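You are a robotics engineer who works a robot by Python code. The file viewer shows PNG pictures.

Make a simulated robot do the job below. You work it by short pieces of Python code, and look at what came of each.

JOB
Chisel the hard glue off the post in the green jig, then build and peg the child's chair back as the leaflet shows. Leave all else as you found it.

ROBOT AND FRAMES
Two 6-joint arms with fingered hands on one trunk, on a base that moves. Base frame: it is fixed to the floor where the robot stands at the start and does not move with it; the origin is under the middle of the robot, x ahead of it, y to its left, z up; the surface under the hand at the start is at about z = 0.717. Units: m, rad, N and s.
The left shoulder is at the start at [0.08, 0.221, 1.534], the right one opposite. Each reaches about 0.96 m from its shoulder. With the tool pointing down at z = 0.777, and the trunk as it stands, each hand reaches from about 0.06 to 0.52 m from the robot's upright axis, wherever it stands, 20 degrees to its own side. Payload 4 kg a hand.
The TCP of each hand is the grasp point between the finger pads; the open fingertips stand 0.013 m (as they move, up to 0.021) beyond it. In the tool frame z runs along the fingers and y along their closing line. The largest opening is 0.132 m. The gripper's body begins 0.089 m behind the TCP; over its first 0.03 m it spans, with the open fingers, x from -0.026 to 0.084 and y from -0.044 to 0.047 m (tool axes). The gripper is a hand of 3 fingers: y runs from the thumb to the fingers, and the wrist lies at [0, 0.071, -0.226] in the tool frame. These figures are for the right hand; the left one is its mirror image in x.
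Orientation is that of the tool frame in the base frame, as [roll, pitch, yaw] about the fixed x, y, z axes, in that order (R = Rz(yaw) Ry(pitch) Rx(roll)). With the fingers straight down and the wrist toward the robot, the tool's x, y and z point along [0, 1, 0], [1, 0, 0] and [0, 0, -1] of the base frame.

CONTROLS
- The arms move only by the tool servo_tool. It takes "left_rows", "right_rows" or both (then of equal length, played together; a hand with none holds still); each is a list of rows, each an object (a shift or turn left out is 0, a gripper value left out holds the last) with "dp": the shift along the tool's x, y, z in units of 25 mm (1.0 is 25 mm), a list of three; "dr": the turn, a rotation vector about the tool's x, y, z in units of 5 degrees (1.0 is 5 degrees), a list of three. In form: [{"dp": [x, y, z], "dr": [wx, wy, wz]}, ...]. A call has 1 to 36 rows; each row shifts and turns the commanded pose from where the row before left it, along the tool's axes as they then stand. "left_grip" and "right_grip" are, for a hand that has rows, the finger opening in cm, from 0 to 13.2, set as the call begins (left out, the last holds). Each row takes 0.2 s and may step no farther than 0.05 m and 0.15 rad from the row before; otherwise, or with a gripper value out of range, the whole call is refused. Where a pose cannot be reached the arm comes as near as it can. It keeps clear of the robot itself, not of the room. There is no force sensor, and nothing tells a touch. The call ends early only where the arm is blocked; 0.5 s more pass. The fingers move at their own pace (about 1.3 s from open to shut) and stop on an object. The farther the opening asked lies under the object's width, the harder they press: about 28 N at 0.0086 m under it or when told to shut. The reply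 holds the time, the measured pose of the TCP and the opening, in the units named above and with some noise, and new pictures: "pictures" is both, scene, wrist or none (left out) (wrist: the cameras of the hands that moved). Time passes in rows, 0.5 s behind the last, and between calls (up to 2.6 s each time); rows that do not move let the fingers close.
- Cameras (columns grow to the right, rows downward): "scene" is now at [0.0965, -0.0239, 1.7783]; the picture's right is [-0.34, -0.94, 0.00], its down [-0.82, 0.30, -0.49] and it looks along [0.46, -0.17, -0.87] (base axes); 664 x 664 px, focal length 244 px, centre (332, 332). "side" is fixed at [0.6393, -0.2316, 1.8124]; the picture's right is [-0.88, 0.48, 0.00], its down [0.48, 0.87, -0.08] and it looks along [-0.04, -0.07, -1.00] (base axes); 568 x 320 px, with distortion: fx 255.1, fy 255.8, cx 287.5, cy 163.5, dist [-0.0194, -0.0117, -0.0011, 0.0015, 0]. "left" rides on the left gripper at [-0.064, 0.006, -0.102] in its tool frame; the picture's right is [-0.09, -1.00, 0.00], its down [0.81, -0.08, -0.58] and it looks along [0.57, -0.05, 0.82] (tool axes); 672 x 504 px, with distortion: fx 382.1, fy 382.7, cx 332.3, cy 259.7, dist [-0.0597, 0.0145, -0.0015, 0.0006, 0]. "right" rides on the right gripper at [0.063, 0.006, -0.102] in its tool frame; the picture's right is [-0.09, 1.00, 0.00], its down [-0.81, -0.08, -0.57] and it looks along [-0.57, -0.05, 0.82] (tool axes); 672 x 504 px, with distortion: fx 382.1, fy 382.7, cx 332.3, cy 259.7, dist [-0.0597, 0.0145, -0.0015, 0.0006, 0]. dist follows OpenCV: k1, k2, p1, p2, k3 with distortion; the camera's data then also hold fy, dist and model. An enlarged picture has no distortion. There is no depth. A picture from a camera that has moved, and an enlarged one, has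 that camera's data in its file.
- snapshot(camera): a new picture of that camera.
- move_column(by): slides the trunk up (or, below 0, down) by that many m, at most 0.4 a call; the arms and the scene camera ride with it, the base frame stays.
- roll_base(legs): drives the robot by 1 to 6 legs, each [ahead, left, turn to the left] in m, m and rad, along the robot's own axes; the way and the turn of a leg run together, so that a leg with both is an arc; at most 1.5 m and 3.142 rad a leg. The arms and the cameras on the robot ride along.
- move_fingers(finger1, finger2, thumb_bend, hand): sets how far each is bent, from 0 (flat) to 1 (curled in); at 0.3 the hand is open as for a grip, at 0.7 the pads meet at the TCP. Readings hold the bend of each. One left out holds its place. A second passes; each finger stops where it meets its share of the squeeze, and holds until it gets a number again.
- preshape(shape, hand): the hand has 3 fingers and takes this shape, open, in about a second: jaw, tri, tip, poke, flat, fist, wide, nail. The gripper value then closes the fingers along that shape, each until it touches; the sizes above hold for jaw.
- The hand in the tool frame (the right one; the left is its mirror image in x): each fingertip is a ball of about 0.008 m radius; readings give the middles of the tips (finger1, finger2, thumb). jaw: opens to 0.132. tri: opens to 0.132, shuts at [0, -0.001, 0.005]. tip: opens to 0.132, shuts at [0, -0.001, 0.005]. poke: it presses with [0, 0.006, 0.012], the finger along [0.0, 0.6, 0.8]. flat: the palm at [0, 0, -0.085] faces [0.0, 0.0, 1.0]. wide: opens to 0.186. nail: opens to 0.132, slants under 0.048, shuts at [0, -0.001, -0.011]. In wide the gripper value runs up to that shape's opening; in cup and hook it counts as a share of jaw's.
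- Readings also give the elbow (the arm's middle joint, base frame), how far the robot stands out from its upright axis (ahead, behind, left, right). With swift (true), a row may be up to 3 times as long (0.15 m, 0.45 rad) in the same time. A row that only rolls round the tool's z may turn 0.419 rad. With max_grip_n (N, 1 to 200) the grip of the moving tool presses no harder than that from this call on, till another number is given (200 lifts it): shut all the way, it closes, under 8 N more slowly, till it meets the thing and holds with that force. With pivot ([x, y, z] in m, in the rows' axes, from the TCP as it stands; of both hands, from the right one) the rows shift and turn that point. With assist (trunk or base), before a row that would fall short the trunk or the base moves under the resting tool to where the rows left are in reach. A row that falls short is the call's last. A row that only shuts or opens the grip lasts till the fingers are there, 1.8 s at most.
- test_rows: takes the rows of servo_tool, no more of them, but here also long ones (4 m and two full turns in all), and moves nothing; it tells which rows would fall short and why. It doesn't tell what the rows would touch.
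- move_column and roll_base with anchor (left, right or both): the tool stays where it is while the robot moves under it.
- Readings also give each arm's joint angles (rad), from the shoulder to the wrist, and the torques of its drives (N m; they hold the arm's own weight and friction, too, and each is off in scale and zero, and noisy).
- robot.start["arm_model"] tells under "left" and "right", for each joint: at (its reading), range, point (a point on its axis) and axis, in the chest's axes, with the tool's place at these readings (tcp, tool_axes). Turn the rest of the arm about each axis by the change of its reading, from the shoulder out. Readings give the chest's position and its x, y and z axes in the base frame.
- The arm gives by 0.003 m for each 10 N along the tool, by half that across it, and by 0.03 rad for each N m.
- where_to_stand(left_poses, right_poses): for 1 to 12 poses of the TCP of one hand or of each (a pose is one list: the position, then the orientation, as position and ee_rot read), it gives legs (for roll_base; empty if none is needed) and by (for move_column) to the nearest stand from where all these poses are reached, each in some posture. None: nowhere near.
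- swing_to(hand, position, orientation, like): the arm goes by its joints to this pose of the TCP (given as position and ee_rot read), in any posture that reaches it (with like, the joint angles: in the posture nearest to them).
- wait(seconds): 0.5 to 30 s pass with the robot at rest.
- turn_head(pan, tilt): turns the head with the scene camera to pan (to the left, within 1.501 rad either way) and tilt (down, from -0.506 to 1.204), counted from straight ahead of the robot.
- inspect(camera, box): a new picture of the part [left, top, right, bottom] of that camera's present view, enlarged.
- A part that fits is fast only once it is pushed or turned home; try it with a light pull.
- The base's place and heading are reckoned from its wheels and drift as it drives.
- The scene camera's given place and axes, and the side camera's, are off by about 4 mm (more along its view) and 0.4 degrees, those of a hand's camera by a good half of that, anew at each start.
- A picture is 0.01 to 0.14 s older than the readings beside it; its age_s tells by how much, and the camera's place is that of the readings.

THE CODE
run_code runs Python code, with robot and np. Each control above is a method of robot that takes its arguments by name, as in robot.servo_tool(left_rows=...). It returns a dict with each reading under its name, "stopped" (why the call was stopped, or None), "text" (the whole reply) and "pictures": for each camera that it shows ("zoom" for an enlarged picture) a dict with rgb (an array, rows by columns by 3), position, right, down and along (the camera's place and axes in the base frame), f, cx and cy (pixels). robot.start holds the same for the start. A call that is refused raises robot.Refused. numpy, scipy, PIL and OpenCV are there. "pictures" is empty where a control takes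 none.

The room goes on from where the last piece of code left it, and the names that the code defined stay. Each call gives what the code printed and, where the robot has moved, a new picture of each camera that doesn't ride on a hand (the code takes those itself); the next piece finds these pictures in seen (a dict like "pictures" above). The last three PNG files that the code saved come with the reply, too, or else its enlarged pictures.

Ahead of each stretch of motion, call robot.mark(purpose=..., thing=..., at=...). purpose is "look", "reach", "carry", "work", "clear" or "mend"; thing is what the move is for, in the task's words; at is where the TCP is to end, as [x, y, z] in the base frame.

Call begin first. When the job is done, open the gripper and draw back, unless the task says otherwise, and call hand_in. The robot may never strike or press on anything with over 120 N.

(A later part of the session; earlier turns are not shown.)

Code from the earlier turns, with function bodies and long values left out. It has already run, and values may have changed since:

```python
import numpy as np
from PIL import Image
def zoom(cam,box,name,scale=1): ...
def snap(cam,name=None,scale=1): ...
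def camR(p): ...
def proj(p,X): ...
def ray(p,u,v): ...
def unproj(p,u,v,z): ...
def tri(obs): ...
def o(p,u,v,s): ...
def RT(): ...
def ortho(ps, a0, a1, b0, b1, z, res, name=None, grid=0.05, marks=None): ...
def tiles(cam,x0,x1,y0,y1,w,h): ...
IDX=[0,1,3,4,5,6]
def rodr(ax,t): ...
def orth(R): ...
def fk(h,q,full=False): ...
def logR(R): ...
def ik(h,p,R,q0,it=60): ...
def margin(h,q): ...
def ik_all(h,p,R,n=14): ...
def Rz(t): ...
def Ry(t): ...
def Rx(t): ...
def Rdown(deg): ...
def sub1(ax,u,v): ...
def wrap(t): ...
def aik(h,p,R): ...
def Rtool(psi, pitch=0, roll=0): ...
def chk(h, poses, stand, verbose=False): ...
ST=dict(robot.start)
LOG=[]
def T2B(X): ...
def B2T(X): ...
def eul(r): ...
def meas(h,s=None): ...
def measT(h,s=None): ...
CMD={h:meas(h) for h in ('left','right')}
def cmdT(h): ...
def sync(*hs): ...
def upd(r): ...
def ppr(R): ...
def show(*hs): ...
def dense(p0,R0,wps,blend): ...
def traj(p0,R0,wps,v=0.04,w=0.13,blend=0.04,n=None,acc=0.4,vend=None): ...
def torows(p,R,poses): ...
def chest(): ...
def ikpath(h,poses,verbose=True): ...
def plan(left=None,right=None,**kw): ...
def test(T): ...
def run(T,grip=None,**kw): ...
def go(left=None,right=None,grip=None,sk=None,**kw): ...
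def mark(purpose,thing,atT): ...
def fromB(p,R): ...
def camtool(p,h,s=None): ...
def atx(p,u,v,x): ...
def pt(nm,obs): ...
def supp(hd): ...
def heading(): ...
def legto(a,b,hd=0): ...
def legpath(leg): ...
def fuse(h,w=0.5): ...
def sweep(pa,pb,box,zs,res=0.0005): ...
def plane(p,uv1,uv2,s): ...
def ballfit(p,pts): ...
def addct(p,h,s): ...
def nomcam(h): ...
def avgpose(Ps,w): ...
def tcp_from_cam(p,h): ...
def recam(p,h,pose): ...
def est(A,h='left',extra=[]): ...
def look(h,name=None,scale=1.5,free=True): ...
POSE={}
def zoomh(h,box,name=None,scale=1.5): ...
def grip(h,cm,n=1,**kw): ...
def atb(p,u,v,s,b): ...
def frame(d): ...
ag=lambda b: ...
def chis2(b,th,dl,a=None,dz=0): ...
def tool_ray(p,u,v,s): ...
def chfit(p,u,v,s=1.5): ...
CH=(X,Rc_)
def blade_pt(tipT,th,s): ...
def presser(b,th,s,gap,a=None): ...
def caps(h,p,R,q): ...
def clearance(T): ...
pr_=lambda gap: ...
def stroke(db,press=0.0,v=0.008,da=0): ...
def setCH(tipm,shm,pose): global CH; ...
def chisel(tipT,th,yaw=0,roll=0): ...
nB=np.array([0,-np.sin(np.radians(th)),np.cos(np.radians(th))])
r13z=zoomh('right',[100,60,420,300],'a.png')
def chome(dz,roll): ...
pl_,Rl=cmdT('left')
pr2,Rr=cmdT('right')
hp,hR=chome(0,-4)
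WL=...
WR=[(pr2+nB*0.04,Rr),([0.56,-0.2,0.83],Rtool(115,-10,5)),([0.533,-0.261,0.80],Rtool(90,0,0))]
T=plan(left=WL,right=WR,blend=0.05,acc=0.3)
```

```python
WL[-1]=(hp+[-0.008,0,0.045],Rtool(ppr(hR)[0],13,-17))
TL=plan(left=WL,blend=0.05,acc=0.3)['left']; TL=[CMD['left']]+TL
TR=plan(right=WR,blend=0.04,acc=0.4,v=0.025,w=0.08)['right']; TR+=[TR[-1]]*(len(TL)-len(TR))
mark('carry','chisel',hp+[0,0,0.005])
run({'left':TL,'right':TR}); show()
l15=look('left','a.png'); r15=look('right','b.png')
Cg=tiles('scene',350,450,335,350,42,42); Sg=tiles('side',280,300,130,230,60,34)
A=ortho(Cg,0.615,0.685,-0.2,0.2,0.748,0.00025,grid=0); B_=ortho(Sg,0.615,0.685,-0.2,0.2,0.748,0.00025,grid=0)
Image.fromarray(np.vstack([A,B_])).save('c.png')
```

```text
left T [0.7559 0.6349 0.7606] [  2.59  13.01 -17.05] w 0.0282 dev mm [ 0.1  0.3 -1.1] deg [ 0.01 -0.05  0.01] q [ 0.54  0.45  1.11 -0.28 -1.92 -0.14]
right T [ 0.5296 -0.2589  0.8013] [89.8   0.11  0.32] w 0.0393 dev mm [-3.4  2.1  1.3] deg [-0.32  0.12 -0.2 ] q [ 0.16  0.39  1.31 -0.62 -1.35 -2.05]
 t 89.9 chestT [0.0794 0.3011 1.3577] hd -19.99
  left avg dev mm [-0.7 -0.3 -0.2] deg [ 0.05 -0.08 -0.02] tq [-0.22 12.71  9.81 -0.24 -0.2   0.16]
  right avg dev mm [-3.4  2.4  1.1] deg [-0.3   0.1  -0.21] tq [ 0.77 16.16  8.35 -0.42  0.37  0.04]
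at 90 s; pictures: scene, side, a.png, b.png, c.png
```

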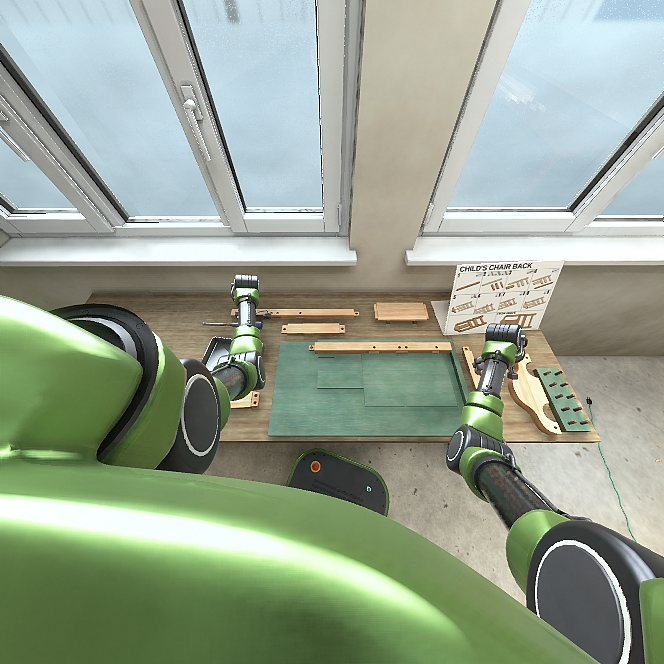

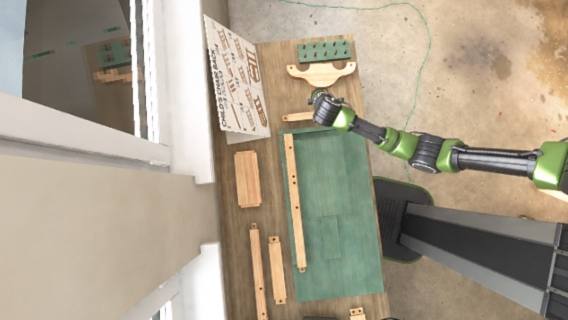

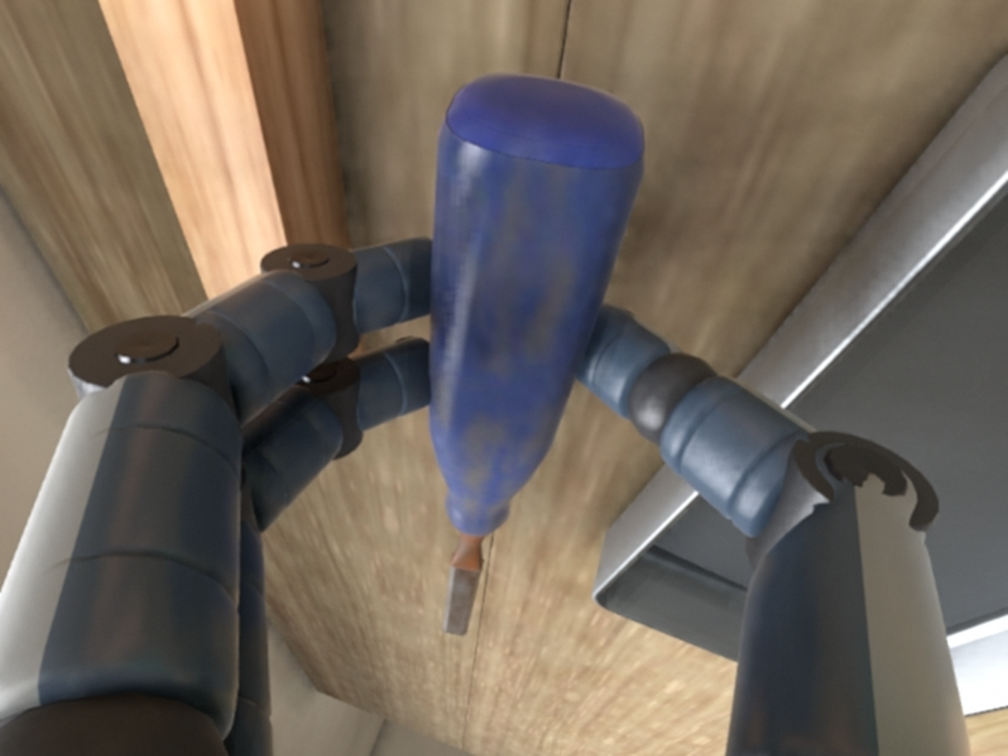

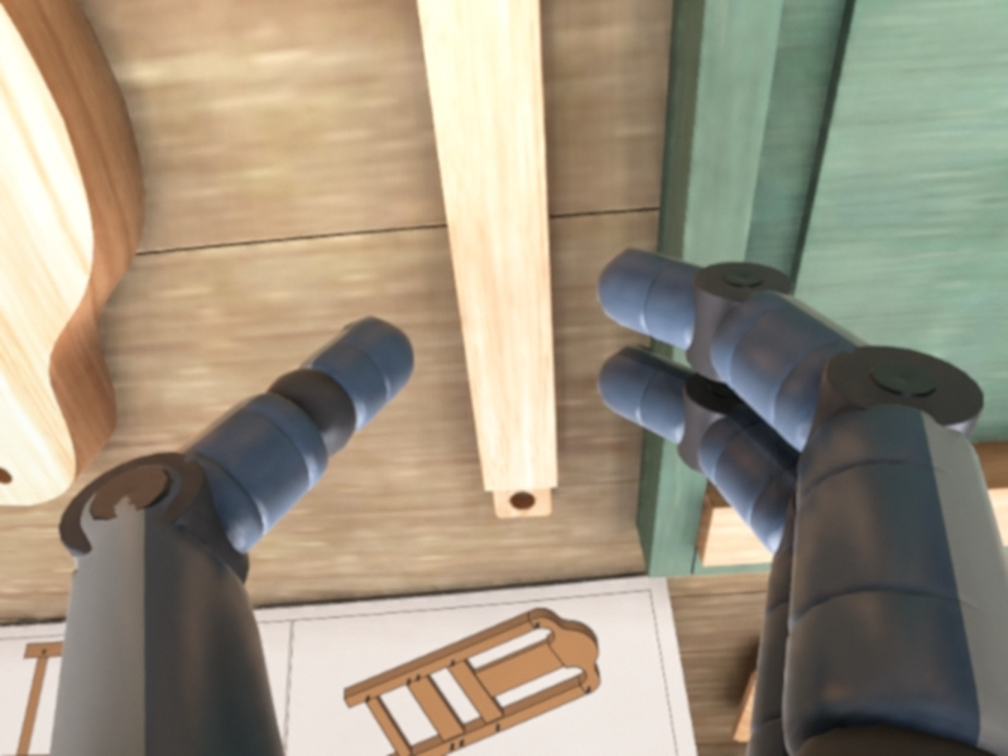

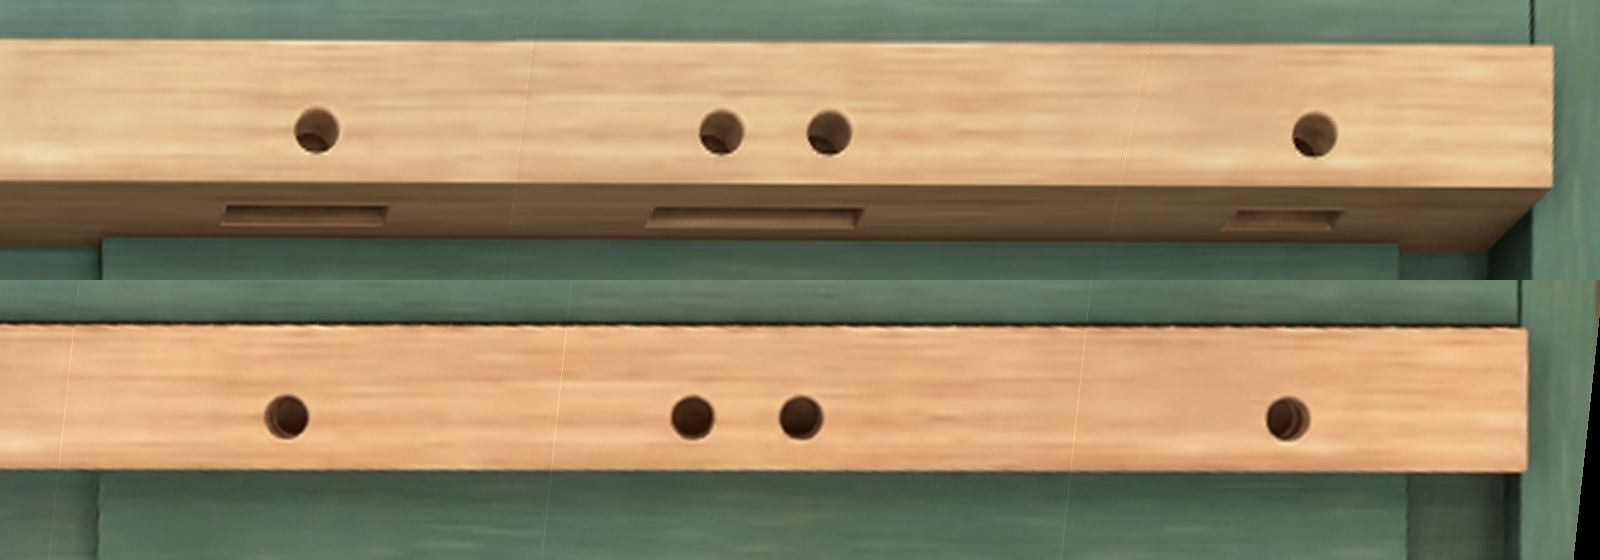

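```python
def look(h,name=None,scale=1.5,free=True,quiet=False):
    p=snap(h,name,scale); addct(p,h,ST)
    m=avgpose([meas(h),tcp_from_cam(p,h)],[1,1])
    dev=(B2T(m[0])-cmdT(h)[0])*1e3; dr=np.degrees(RT().T@logR(m[1]@CMD[h][1].T))
    if not quiet: print(' ',h,'at',B2T(m[0]),np.round(ppr(RT().T@m[1]),2),'dev mm',np.round(dev,1),'deg',np.round(dr,2),'tq',np.array(ST[h+'_joint torques'])[IDX],'w',ST[h+'_width'])
    if free:
        wc=0.6 if np.linalg.norm(dev)<1.8 else 0.2
        m=avgpose([m,CMD[h]],[1,wc]); CMD[h]=m
    POSE[h]=m
    return recam(p,h,m)
def poseT(h): return B2T(POSE[h][0]),RT().T@POSE[h][1]
Rh_=Rtool(2,16,-9); ph=np.array([0.7635,0.637,0.7228])
mark('carry','chisel',ph)
go(left=[(ph+[-0.002,0,0.018],Rtool(2,16,-12)),(ph,Rh_)],v=0.015,blend=0.01,vend=0.25)
l16=look('left','a.png',free=False)
r15=look('right'); r15z=zoomh('right',[290,290,410,360],'b.png')
for z in (0.724,0.726,0.728):
    print(z,[B2T(unproj(*o(r15,u,v,1.5),z)) for u,v in ((417,2),(540,2),(484,490),(557,486))])
print('fence',[B2T(unproj(*o(r15,u,v,1.5),0.738)) for u,v in ((707,2),(783,2),(648,574))],[B2T(unproj(*o(r15,u,v,1.5),0.704)) for u,v in ((673,2),(637,525),(137,253),(658,209))])
```

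```text
left at [0.7654 0.6367 0.7233] [ 1.93 15.83 -9.31] dev mm [ 1.9 -0.3  0.5] deg [-0.16 -0.3  -0.15] tq [-0.2  13.97  7.62 -0.04  0.15  0.23] w 0.0277
  right at [ 0.5292 -0.2588  0.801 ] [89.79  0.09  0.3 ] dev mm [-3.8  2.2  1. ] deg [-0.3   0.09 -0.21] tq [ 0.7  16.88  7.93 -0.46  0.45  0.09] w 0.0393
0.724 [array([ 0.4653, -0.2764,  0.724 ]), array([ 0.4685, -0.2443,  0.724 ]), array([ 0.6431, -0.2785,  0.724 ]), array([ 0.6437, -0.2468,  0.724 ])]
0.726 [array([ 0.4653, -0.2761,  0.726 ]), array([ 0.4685, -0.2444,  0.726 ]), array([ 0.6412, -0.2782,  0.726 ]), array([ 0.6417, -0.2469,  0.726 ])]
0.728 [array([ 0.4654, -0.2759,  0.728 ]), array([ 0.4685, -0.2445,  0.728 ]), array([ 0.6392, -0.2779,  0.728 ]), array([ 0.6397, -0.247 ,  0.728 ])]
fence [array([ 0.4718, -0.2047,  0.738 ]), array([ 0.4733, -0.1861,  0.738 ]), array([ 0.69  , -0.2079,  0.738 ])] [array([ 0.4722, -0.2044,  0.704 ]), array([ 0.6953, -0.2063,  0.704 ]), array([ 0.5306, -0.3963,  0.704 ]), array([ 0.5335, -0.2057,  0.704 ])]
at 92 s; pictures: scene, side, a.png, b.png
```

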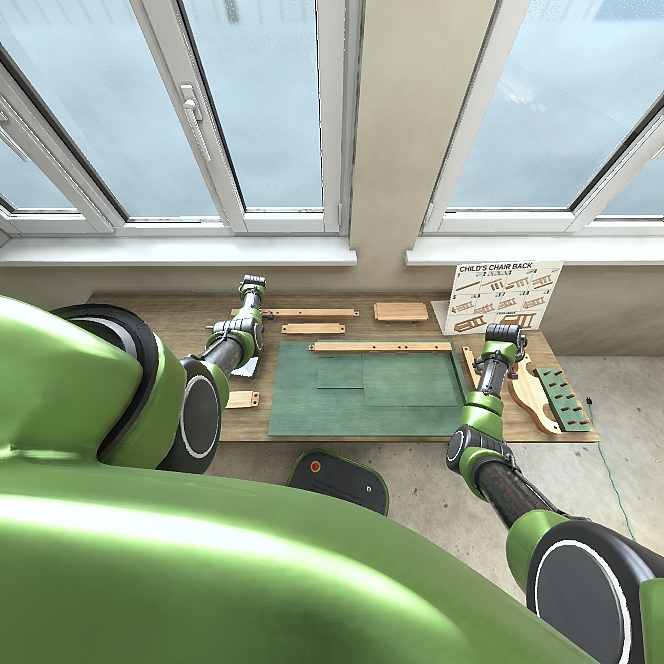

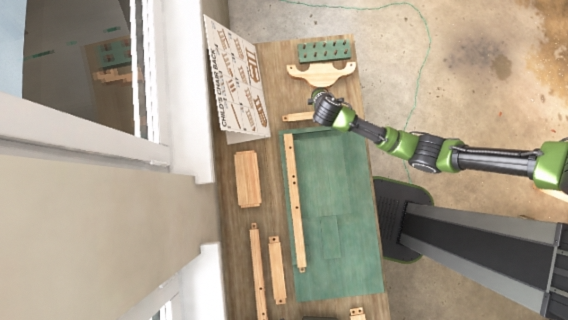

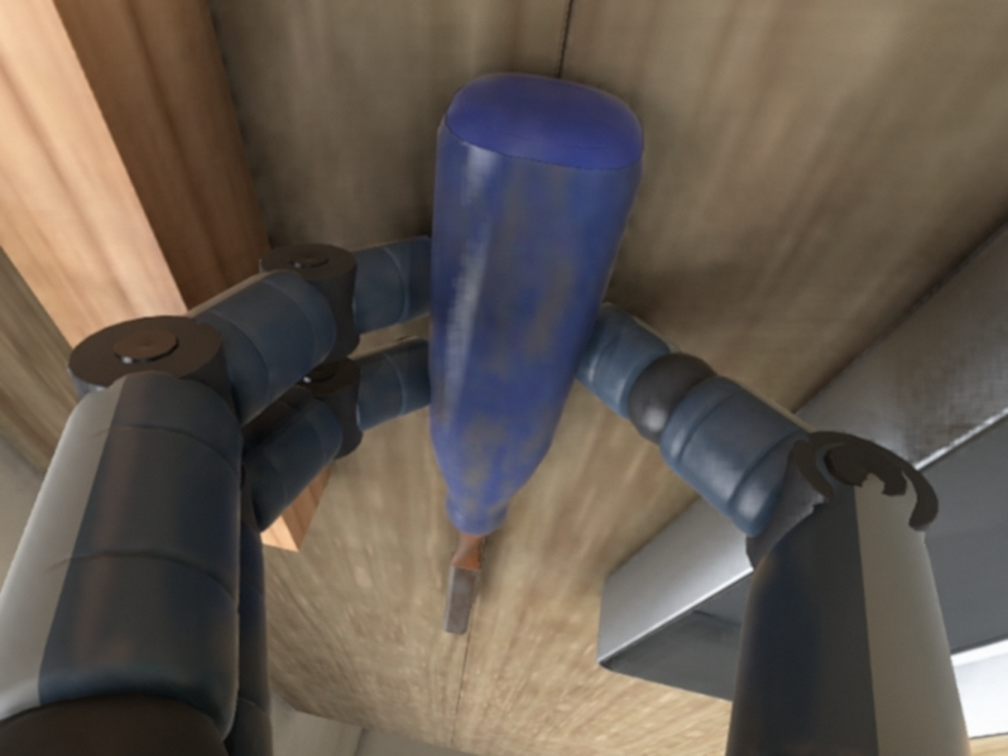

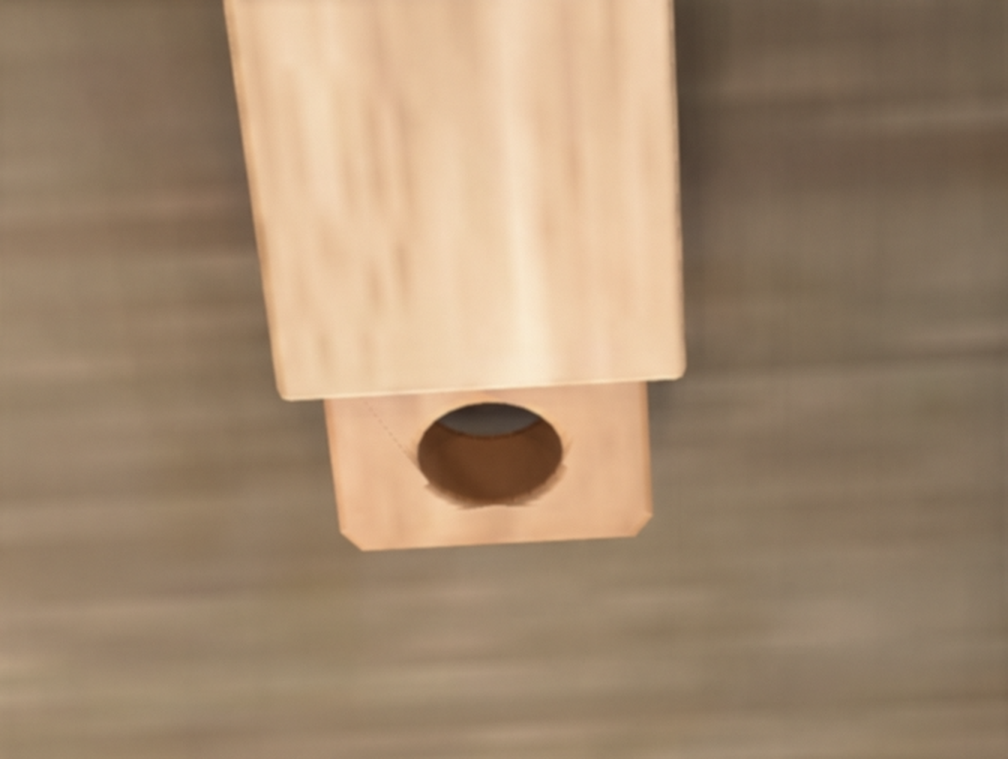

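```python
mark('clear','chisel',[0.764,0.374,0.79])
grip('left',4.5)
l17=look('left','a.png')
stand=(0.0785,0.3012,-20.3,1.357)
print(chk('left',[((0.764,0.374,0.79),Rtool(180)),((0.764,0.374,0.7205),Rtool(180)),((0.66,0.27,0.80),Rtool(-135)),((0.49,0.1225,0.78),Rtool(-90)),((0.49,0.1225,0.74),Rtool(-90)),((0.524,0.1225,0.738),Rtool(-90))],stand,True)[0])
print(chk('left',[((0.447,0.69,0.79),Rtool(180)),((0.447,0.69,0.7205),Rtool(180)),((0.48,0.4,0.80),Rtool(135)),((0.49,0.007,0.78),Rtool(90)),((0.49,0.007,0.74),Rtool(90)),((0.524,0.007,0.738),Rtool(90))],stand,True)[0])
print(chk('right',[((0.529,-0.261,0.7205),Rtool(90)),((0.49,-0.128,0.78),Rtool(90)),((0.524,-0.128,0.738),Rtool(90))],stand,True)[0])
```

```text
left at [0.7676 0.6367 0.7245] [ 1.92 15.91 -9.11] dev mm [ 4.1 -0.3  1.7] deg [-0.08 -0.11 -0.11] tq [ 0.35 10.42  3.48  0.19 -0.49 -0.04] w 0.0479
[ 0.13  0.26  1.45 -0.17 -1.03 -2.88] 0.12
[ 0.13  0.28  1.22 -0.2  -0.83 -2.83] 0.17
[-0.25  0.22  1.53 -0.68 -1.6  -1.83] 0.41
[-0.67  0.34  1.31 -0.43 -2.22 -0.71] -0.22
[-0.67  0.35  1.18 -0.4  -2.11 -0.65] -0.11
[-0.61  0.41  1.08 -0.42 -2.06 -0.69] -0.05
-0.2176360861186506
[ 1.3  -0.34  2.09  0.57 -1.34  2.18] 0.48
[ 1.31 -0.33  1.88  0.6  -1.17  2.06] 0.56
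[ 0.2  -0.48  2.21  0.42 -1.17  2.46] 0.35
[-0.64  0.27  1.4   0.4  -1.1   2.49] 0.51
[-0.64  0.28  1.28  0.43 -0.99  2.43] 0.57
[-0.58  0.34  1.18  0.47 -0.99  2.36] 0.65
0.3524260407686115
[ 0.16  0.43  1.   -0.66 -1.13 -1.89] 0.55
[-0.06  0.14  1.58 -0.66 -1.5  -1.89] 0.5
[-0.08  0.24  1.33 -0.68 -1.4  -1.78] 0.61
0.5044596902149749
at 93 s; pictures: scene, side, a.png
```

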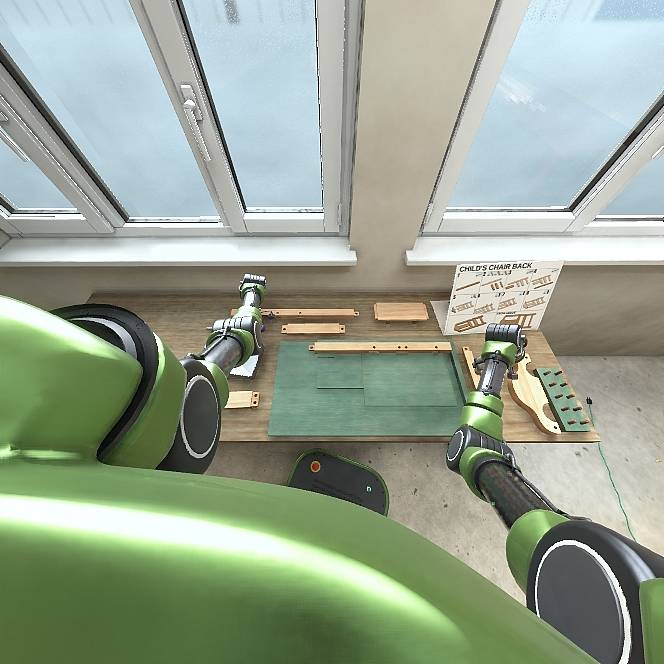

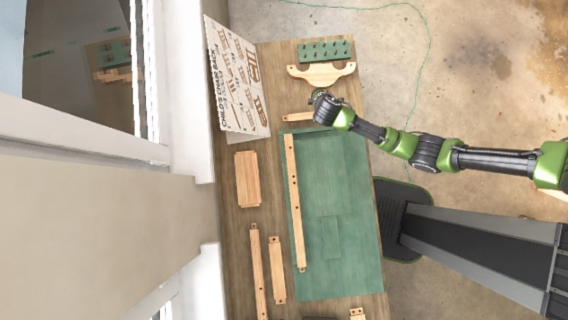

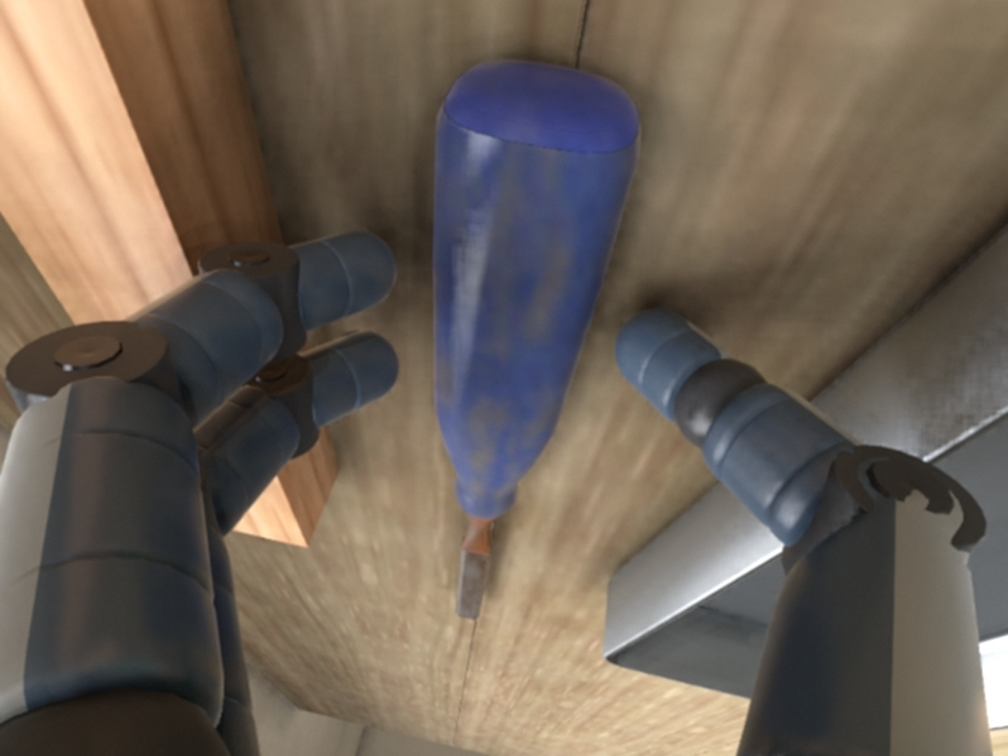

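```python
CMD['left']=(T2B(ph),RT()@Rh_)
WL=[([0.757,0.637,0.768],Rtool(2,14,-18)),([0.66,0.65,0.81],Rtool(45,8,-14)),([0.52,0.68,0.82],Rtool(125,0,-3)),([0.446,0.694,0.795],Rtool(182.5))]
pC=np.array([0.529,-0.2618,0.7212]); RC=Rtool(89.25)
WR=[(pC+[0,0,0.03],RC),(pC,RC)]
TL=plan(left=WL,blend=0.05,acc=0.3)['left']; TR=plan(right=WR,v=0.015,blend=0.02,n=len(TL),vend=0.15)['right']
T={'left':TL,'right':TR}; test(T)
mark('reach','narrow rail',pC)
run(T,grip={'right':4.1})
r18=look('right','a.png'); l18=look('left','b.png')
```

```text
left 28 rows; margins [ 0.56  0.82  0.46  2.18 -0.23  0.78] elbow min 0.76 jump 0.26 end [ 1.31 -0.34  2.1   0.55 -1.33  2.22]
   right 28 rows; margins [1.71 1.55 0.96 2.2  0.67 0.96] elbow min 0.99 jump 0.02 end [ 0.16  0.43  0.99 -0.67 -1.14 -1.88]
  test: left hand would fall short: row 4, 5, 6, 7, 8, 9, 10, 11, 12, 13, 15 (row 4: joint 5 at its end (1 is at the shoulder); short by 0.01 m and 0.07 rad; another posture of the arm reaches the last pose; with assist the robot looks for a place from which the rows are in reach)
left fingertips at the last pose, as now bent (base frame): [[0.655, 0.489, 0.789], [0.648, 0.466, 0.789], [0.712, 0.456, 0.79]]
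right fingertips at the last pose, as now bent (base frame): [[0.387, -0.416, 0.715], [0.409, -0.425, 0.716], [0.375, -0.473, 0.716]]
  right at [ 0.5299 -0.2592  0.7912] [89.85  0.12  0.34] dev mm [ 0.9  2.6 70. ] deg [-0.34  0.13  0.6 ] tq [ 0.67 15.86  8.69 -0.36  0.35  0.02] w 0.0407
  left at [0.7368 0.6409 0.775 ] [ 11.88  12.62 -17.59] dev mm [290.8 -53.1 -20. ] deg [  23.74   21.94 -169.66] tq [ 0.33 12.4   9.41 -0.25 -0.27  0.09] w 0.0453
at 94 s; pictures: scene, side, a.png, b.png
```

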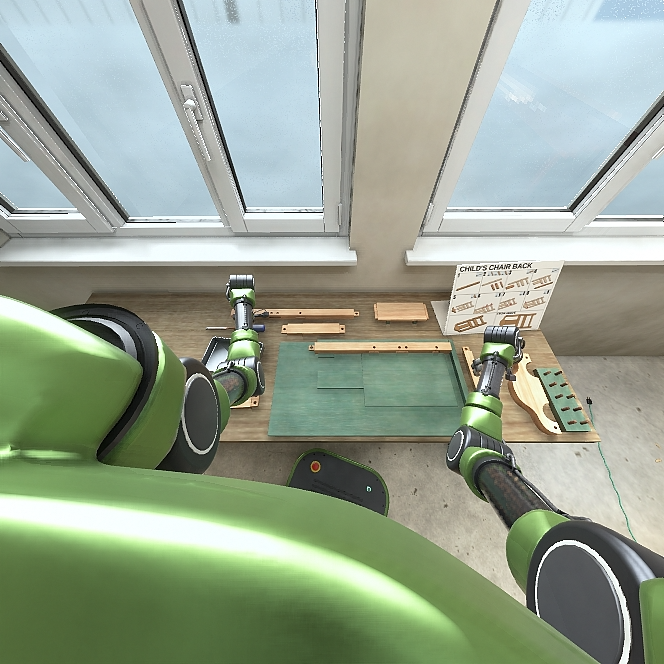

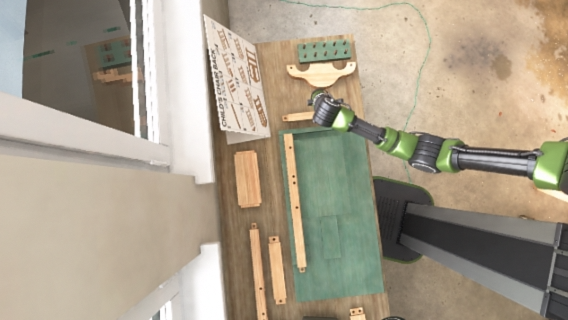

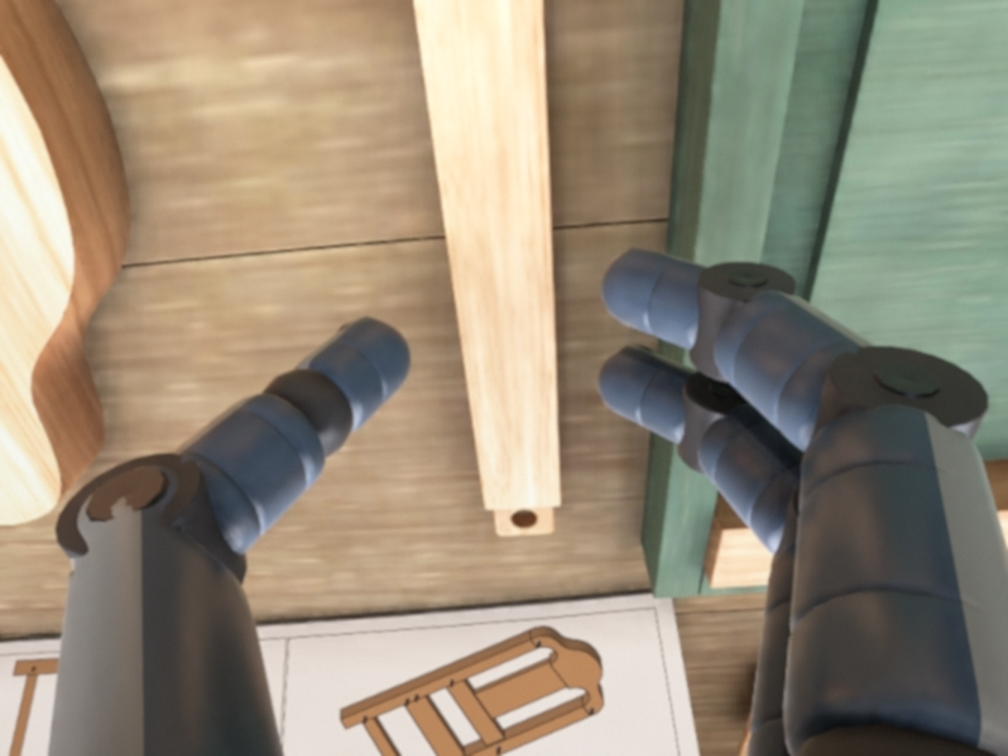

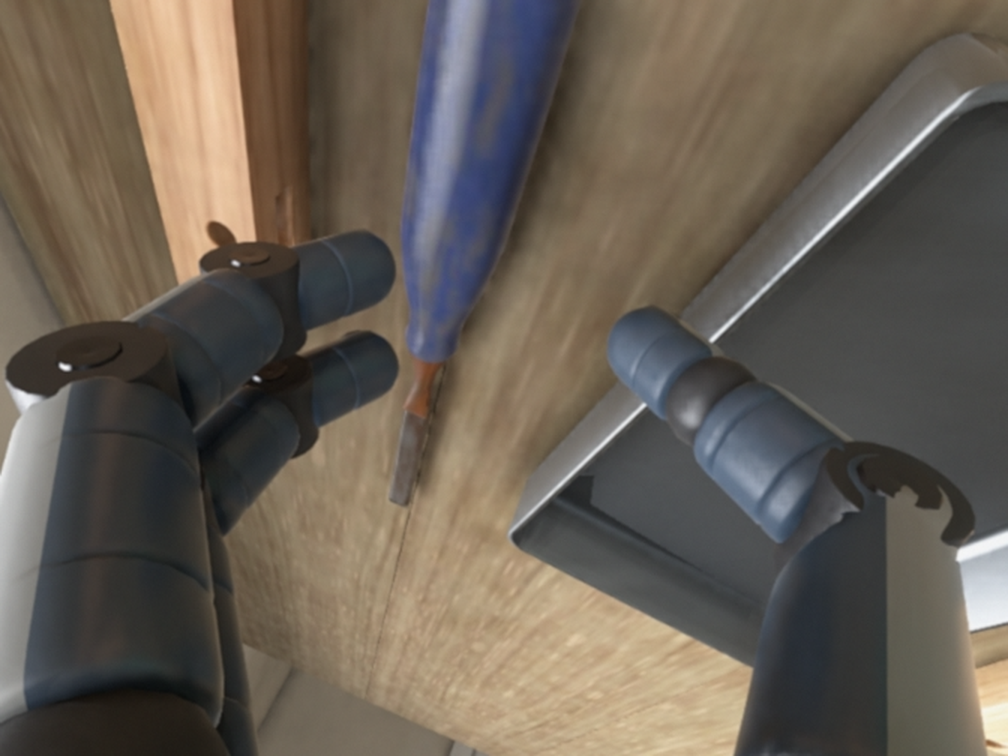

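```python
print(LOG[-1]['text'][-700:])
for h in ('left','right'): CMD[h]=avgpose([meas(h),tcp_from_cam(snap(h),h)],[1,1]); POSE[h]=CMD[h]
def run(T,grip=None,**kw):
    N=len(next(iter(T.values()))); r=None
    for i in range(0,N,36):
        a={h+'_rows':torows(*CMD[h],T[h][i:i+36]) for h in T}
        tx=robot.test_rows(**a)['text']
        if not tx.startswith('every row is in reach'): raise Exception('not run: '+tx[:500])
        if grip and i==0:
            for h,g_ in grip.items(): a[h+'_grip']=g_
        r=upd(robot.servo_tool(**a,**kw))
        for h in T: CMD[h]=T[h][i:i+36][-1]
        extra=[l for l in r['text'].split('\n') if not l.startswith(('t:','left','right','trunk','robot x','stands','chest','head'))]
        if extra: print('NOTE',extra)
        bad=[h for h in T if np.linalg.norm(meas(h)[0]-CMD[h][0])>0.02]
        if r.get('stopped') or bad:
            print(r['text']); sync(*T.keys()); raise Exception('ended early')
    return r
best=None
for pit in (15,25,35):
  for rl in (-20,-28):
    WL=[([0.70,0.645,0.795],Rtool(25,pit,rl)),([0.62,0.66,0.81],Rtool(70,pit,rl)),([0.52,0.68,0.81],Rtool(130,pit*0.5,rl*0.3)),([0.446,0.694,0.795],Rtool(182.5))]
    print(pit,rl,end=''); ikpath('left',plan(left=WL,blend=0.05,acc=0.3)['left'])
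```

```text
58, 0.58]
right_fingertips: [[0.0125, 0.0279, 0.005], [-0.0118, 0.0281, 0.0046], [0.0, -0.0301, 0.0047]]
right_joint angles: [0.157, 0.387, 0.0, 1.274, -0.623, -1.323, -2.028]
right_joint torques: [0.67, 15.86, -0.97, 8.69, -0.36, 0.35, 0.02]
right_elbow: [0.2033, -0.1059, 1.024]
left joints allow a turn about the tool's z of: [2.967, -2.967]
right joints allow a turn about the tool's z of: [5.236, -0.698]
trunk travel left (down, up): [-0.608, 0.232]
robot x, y, heading: [0.1879, 0.2531, -0.746]
stands out: [0.66, 0.29, 0.587, 0.438]
chest position: [0.1897, 0.2483, 1.3573]
chest axes: [[0.73, -0.6834, -0.0029], [0.6834, 0.7301, -0.0005], [0.0024, -0.0016, 1.0]]
head pan, tilt: [0.351, 1.0]
15 -20   left 27 rows; margins [ 0.56  0.82  0.46  2.23 -0.19  0.78] elbow min 1.23 jump 0.13 end [ 1.31 -0.34  2.11  0.55 -1.33  2.22]
15 -28   left 27 rows; margins [ 0.56  0.82  0.46  2.27 -0.12  0.78] elbow min 1.25 jump 0.13 end [ 1.31 -0.34  2.11  0.55 -1.33  2.22]
25 -20   left 27 rows; margins [ 0.56  0.82  0.46  2.22 -0.25  0.78] elbow min 1.22 jump 0.13 end [ 1.31 -0.34  2.11  0.55 -1.33  2.22]
25 -28   left 28 rows; margins [ 0.56  0.82  0.46  2.25 -0.19  0.78] elbow min 1.23 jump 0.13 end [ 1.31 -0.34  2.11  0.55 -1.33  2.22]
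35 -20   left 29 rows; margins [ 0.56  0.82  0.46  2.2  -0.29  0.78] elbow min 1.17 jump 0.13 end [ 1.31 -0.34  2.11  0.55 -1.33  2.22]
35 -28   left 29 rows; margins [ 0.56  0.82  0.46  2.24 -0.25  0.78] elbow min 1.22 jump 0.13 end [ 1.31 -0.34  2.11  0.55 -1.33  2.22]
at 94 s; pictures: none, as the robot has not moved
```

```python
def Rlean(psi,lam,az):
    ax=np.array([np.sin(np.radians(az)),-np.cos(np.radians(az)),0]); return rodr(ax,np.radians(lam))@Rdown(psi)
print(Rlean(0,30,0)[:,2])
for lam in (30,36):
    WL=[([0.72,0.645,0.785],Rlean(25,lam,32)),([0.62,0.66,0.80],Rlean(85,lam,32)),([0.52,0.68,0.81],Rlean(140,lam*0.4,40)),([0.446,0.694,0.795],Rtool(182.5))]
    TL=plan(left=WL,blend=0.05,acc=0.3)['left']; qs=ikpath('left',TL)
    if min(margin('left',q)[4] for q in qs[1:])>0.02: break
TR=plan(right=WR,v=0.015,blend=0.02,n=len(TL),vend=0.15)['right']
mark('reach','narrow rail',pC)
run({'left':TL,'right':TR},grip={'left':7.4})
r18=look('right','a.png'); l18=look('left','b.png')
```

```text
[ 0.5    0.    -0.866]
   left 27 rows; margins [0.56 0.82 0.46 2.15 0.01 0.78] elbow min 1.23 jump 0.10 end [ 1.31 -0.34  2.11  0.55 -1.33  2.22]
  right at [ 0.5286 -0.2633  0.7203] [88.83 -0.24 -0.24] dev mm [-0.4 -1.5 -0.9] deg [ 0.24 -0.24 -0.42] tq [ 0.46 17.17  7.87 -0.42  0.34  0.08] w 0.0407
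  left at [0.4469 0.6935 0.7979] [-177.63    0.41    0.32] dev mm [ 0.9 -0.5  2.9] deg [-0.39 -0.34 -0.13] tq [0.63 2.7  9.86 0.25 0.19 0.12] w 0.0738
at 100 s; pictures: scene, side, a.png, b.png
```

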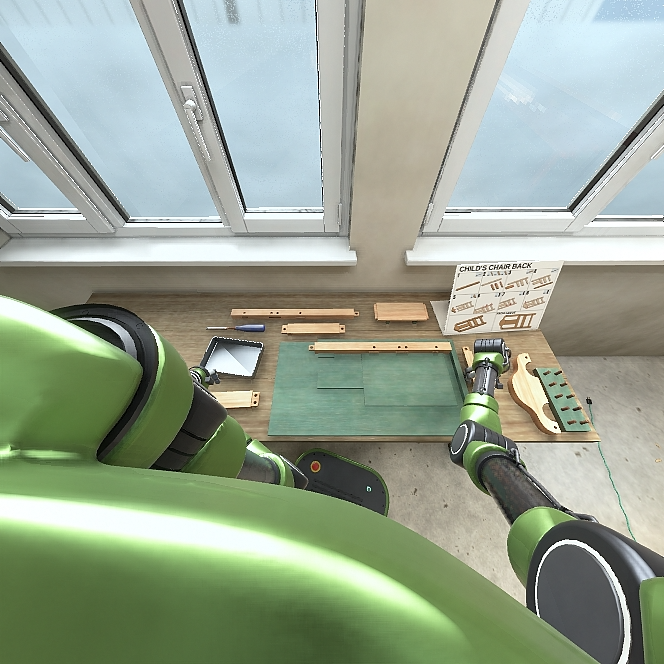

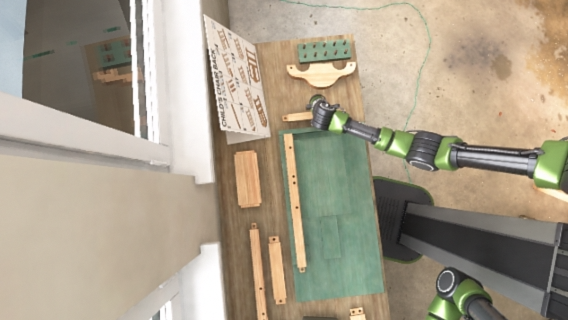

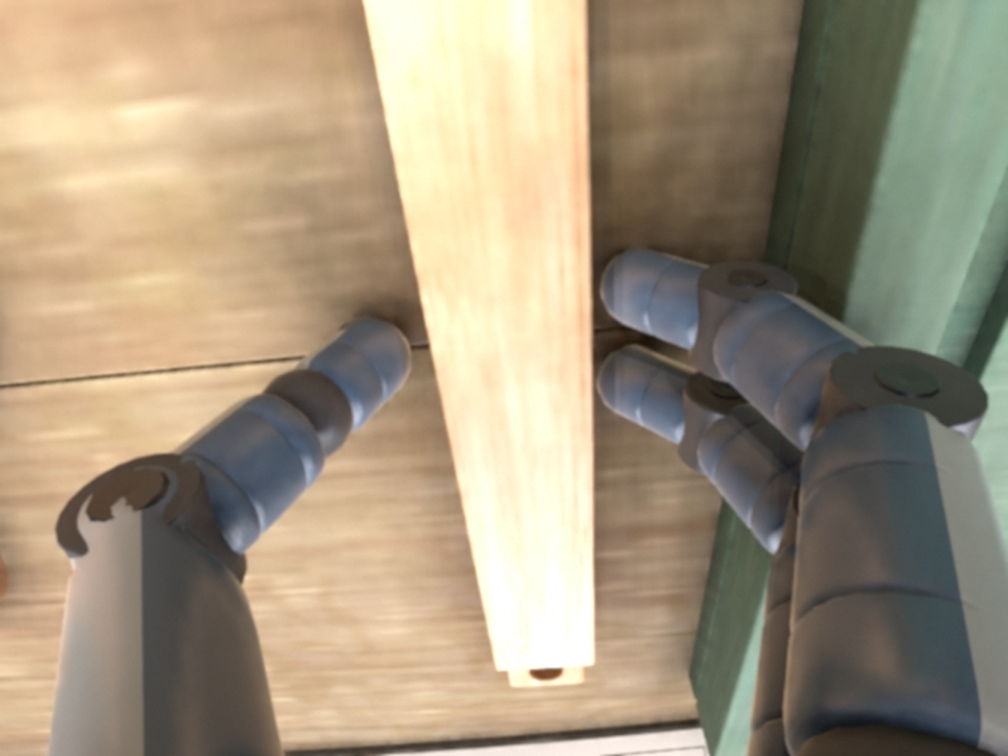

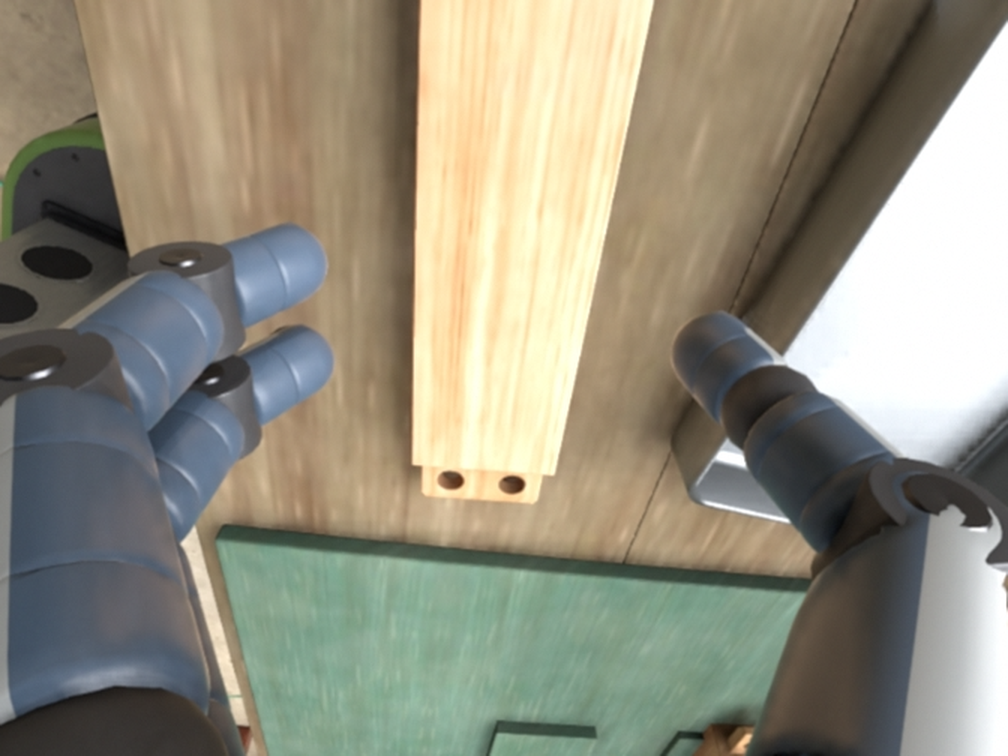

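```python
r18z=zoomh('right',[305,410,425,480],'a.png')
print('C',[B2T(unproj(*o(r18,u,v,1.5),0.726)) for u,v in ((362,2),(586,2),(497,670),(594,664))])
pt('sh L',[o(r15,484,490,1.5),o(r18,497,670,1.5)]); pt('sh R',[o(r15,557,486,1.5),o(r18,594,664,1.5)])
pt('seam',[o(r15,552,217,1.5),o(r18,596,331,1.5)])
for z in (0.724,0.726,0.728):
    P=np.array([B2T(unproj(*o(l18,u,v,1.5),z)) for u,v in ((420,2),(654,2),(413,464),(555,474))]); print(z,P[:,:2].tolist())
print('tin',B2T(unproj(*o(l18,692,495,1.5),0.742)),B2T(unproj(*o(l18,1005,25,1.5),0.742)))
```

```text
C [array([ 0.4635, -0.2767,  0.726 ]), array([ 0.4672, -0.2453,  0.726 ]), array([ 0.6412, -0.278 ,  0.726 ]), array([ 0.6415, -0.2471,  0.726 ])]
sh L [ 0.6411 -0.2781  0.7261] [array([ 0.1, -0. ]), array([-0.2,  0. ])]
sh R [ 0.642  -0.247   0.7257] [array([-0.1,  0. ]), array([ 0.2, -0. ])]
seam [ 0.5323 -0.2426  0.7061] [array([ 0.4, -0.2]), array([-0.6,  0.2])]
0.724 [[0.4187274933120069, 0.7486738707117713], [0.4783270317830605, 0.7569719126313831], [0.4252745856483424, 0.588726758970813], [0.4844699553904615, 0.5909380367365598]]
0.726 [[0.4189466537931444, 0.7487307178001974], [0.4778635352100395, 0.7569337133990247], [0.42541875530098877, 0.5906156508522581], [0.48393609736429294, 0.5928016004962741]]
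0.728 [[0.4191658142742817, 0.7487875648886236], [0.47740003863701846, 0.7568955141666666], [0.4255629249536352, 0.5925045427337031], [0.4834022393381243, 0.5946651642559886]]
tin [0.535  0.6034 0.742 ] [0.5594 0.7654 0.742 ]
at 100 s; pictures: a.png
```

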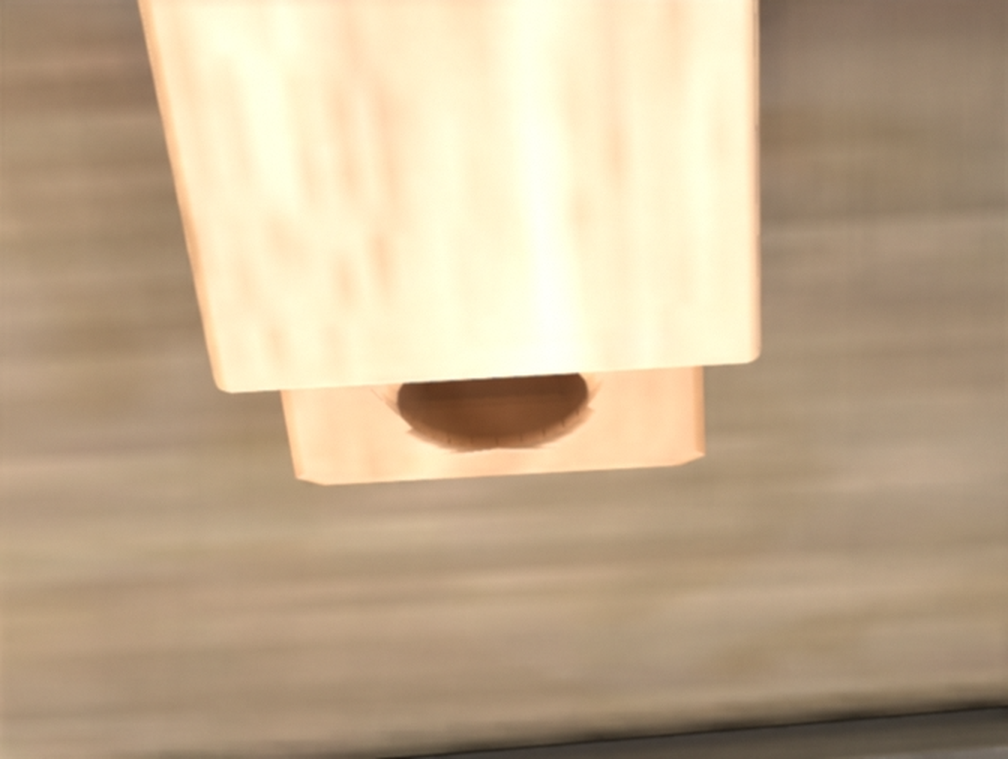

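```python
pB=np.array([0.4503,0.703,0.7207]); RB=Rtool(182.24)
TL=plan(left=[(pB+[0,0,0.03],RB),(pB,RB)],v=0.018,blend=0.02,vend=0.2)['left']
pr2,Rr=cmdT('right'); TR=plan(right=[(pr2+[0,0.0012,0.0002],Rtool(89.4))],n=2)['right']; TR+=[TR[-1]]*(len(TL)-len(TR))
mark('reach','wide rail',pB)
run({'left':TL,'right':TR},grip={'right':0.0})
r19=look('right','a.png',free=False); l19=look('left','b.png'); print(ST['right_fingertips'])
r19z=zoomh('right',[305,410,425,480],'c.png')
```

```text
right at [ 0.529  -0.2621  0.7201] [89.36 -0.17 -0.3 ] dev mm [ 0.2 -0.2 -0.6] deg [ 0.3  -0.17 -0.04] tq [ 0.5  17.38  8.33 -0.49  0.38  0.05] w 0.0286
  left at [0.4487 0.7041 0.7185] [-177.63   -0.1    -0.36] dev mm [-1.6  1.1 -2.2] deg [0.09 0.36 0.13] tq [0.04 2.87 9.59 0.28 0.19 0.02] w 0.0738
[[0.0118, 0.0215, 0.0047], [-0.0116, 0.0218, 0.0044], [0.0001, -0.0208, 0.0029]]
at 102 s; pictures: scene, side, a.png, b.png, c.png
```

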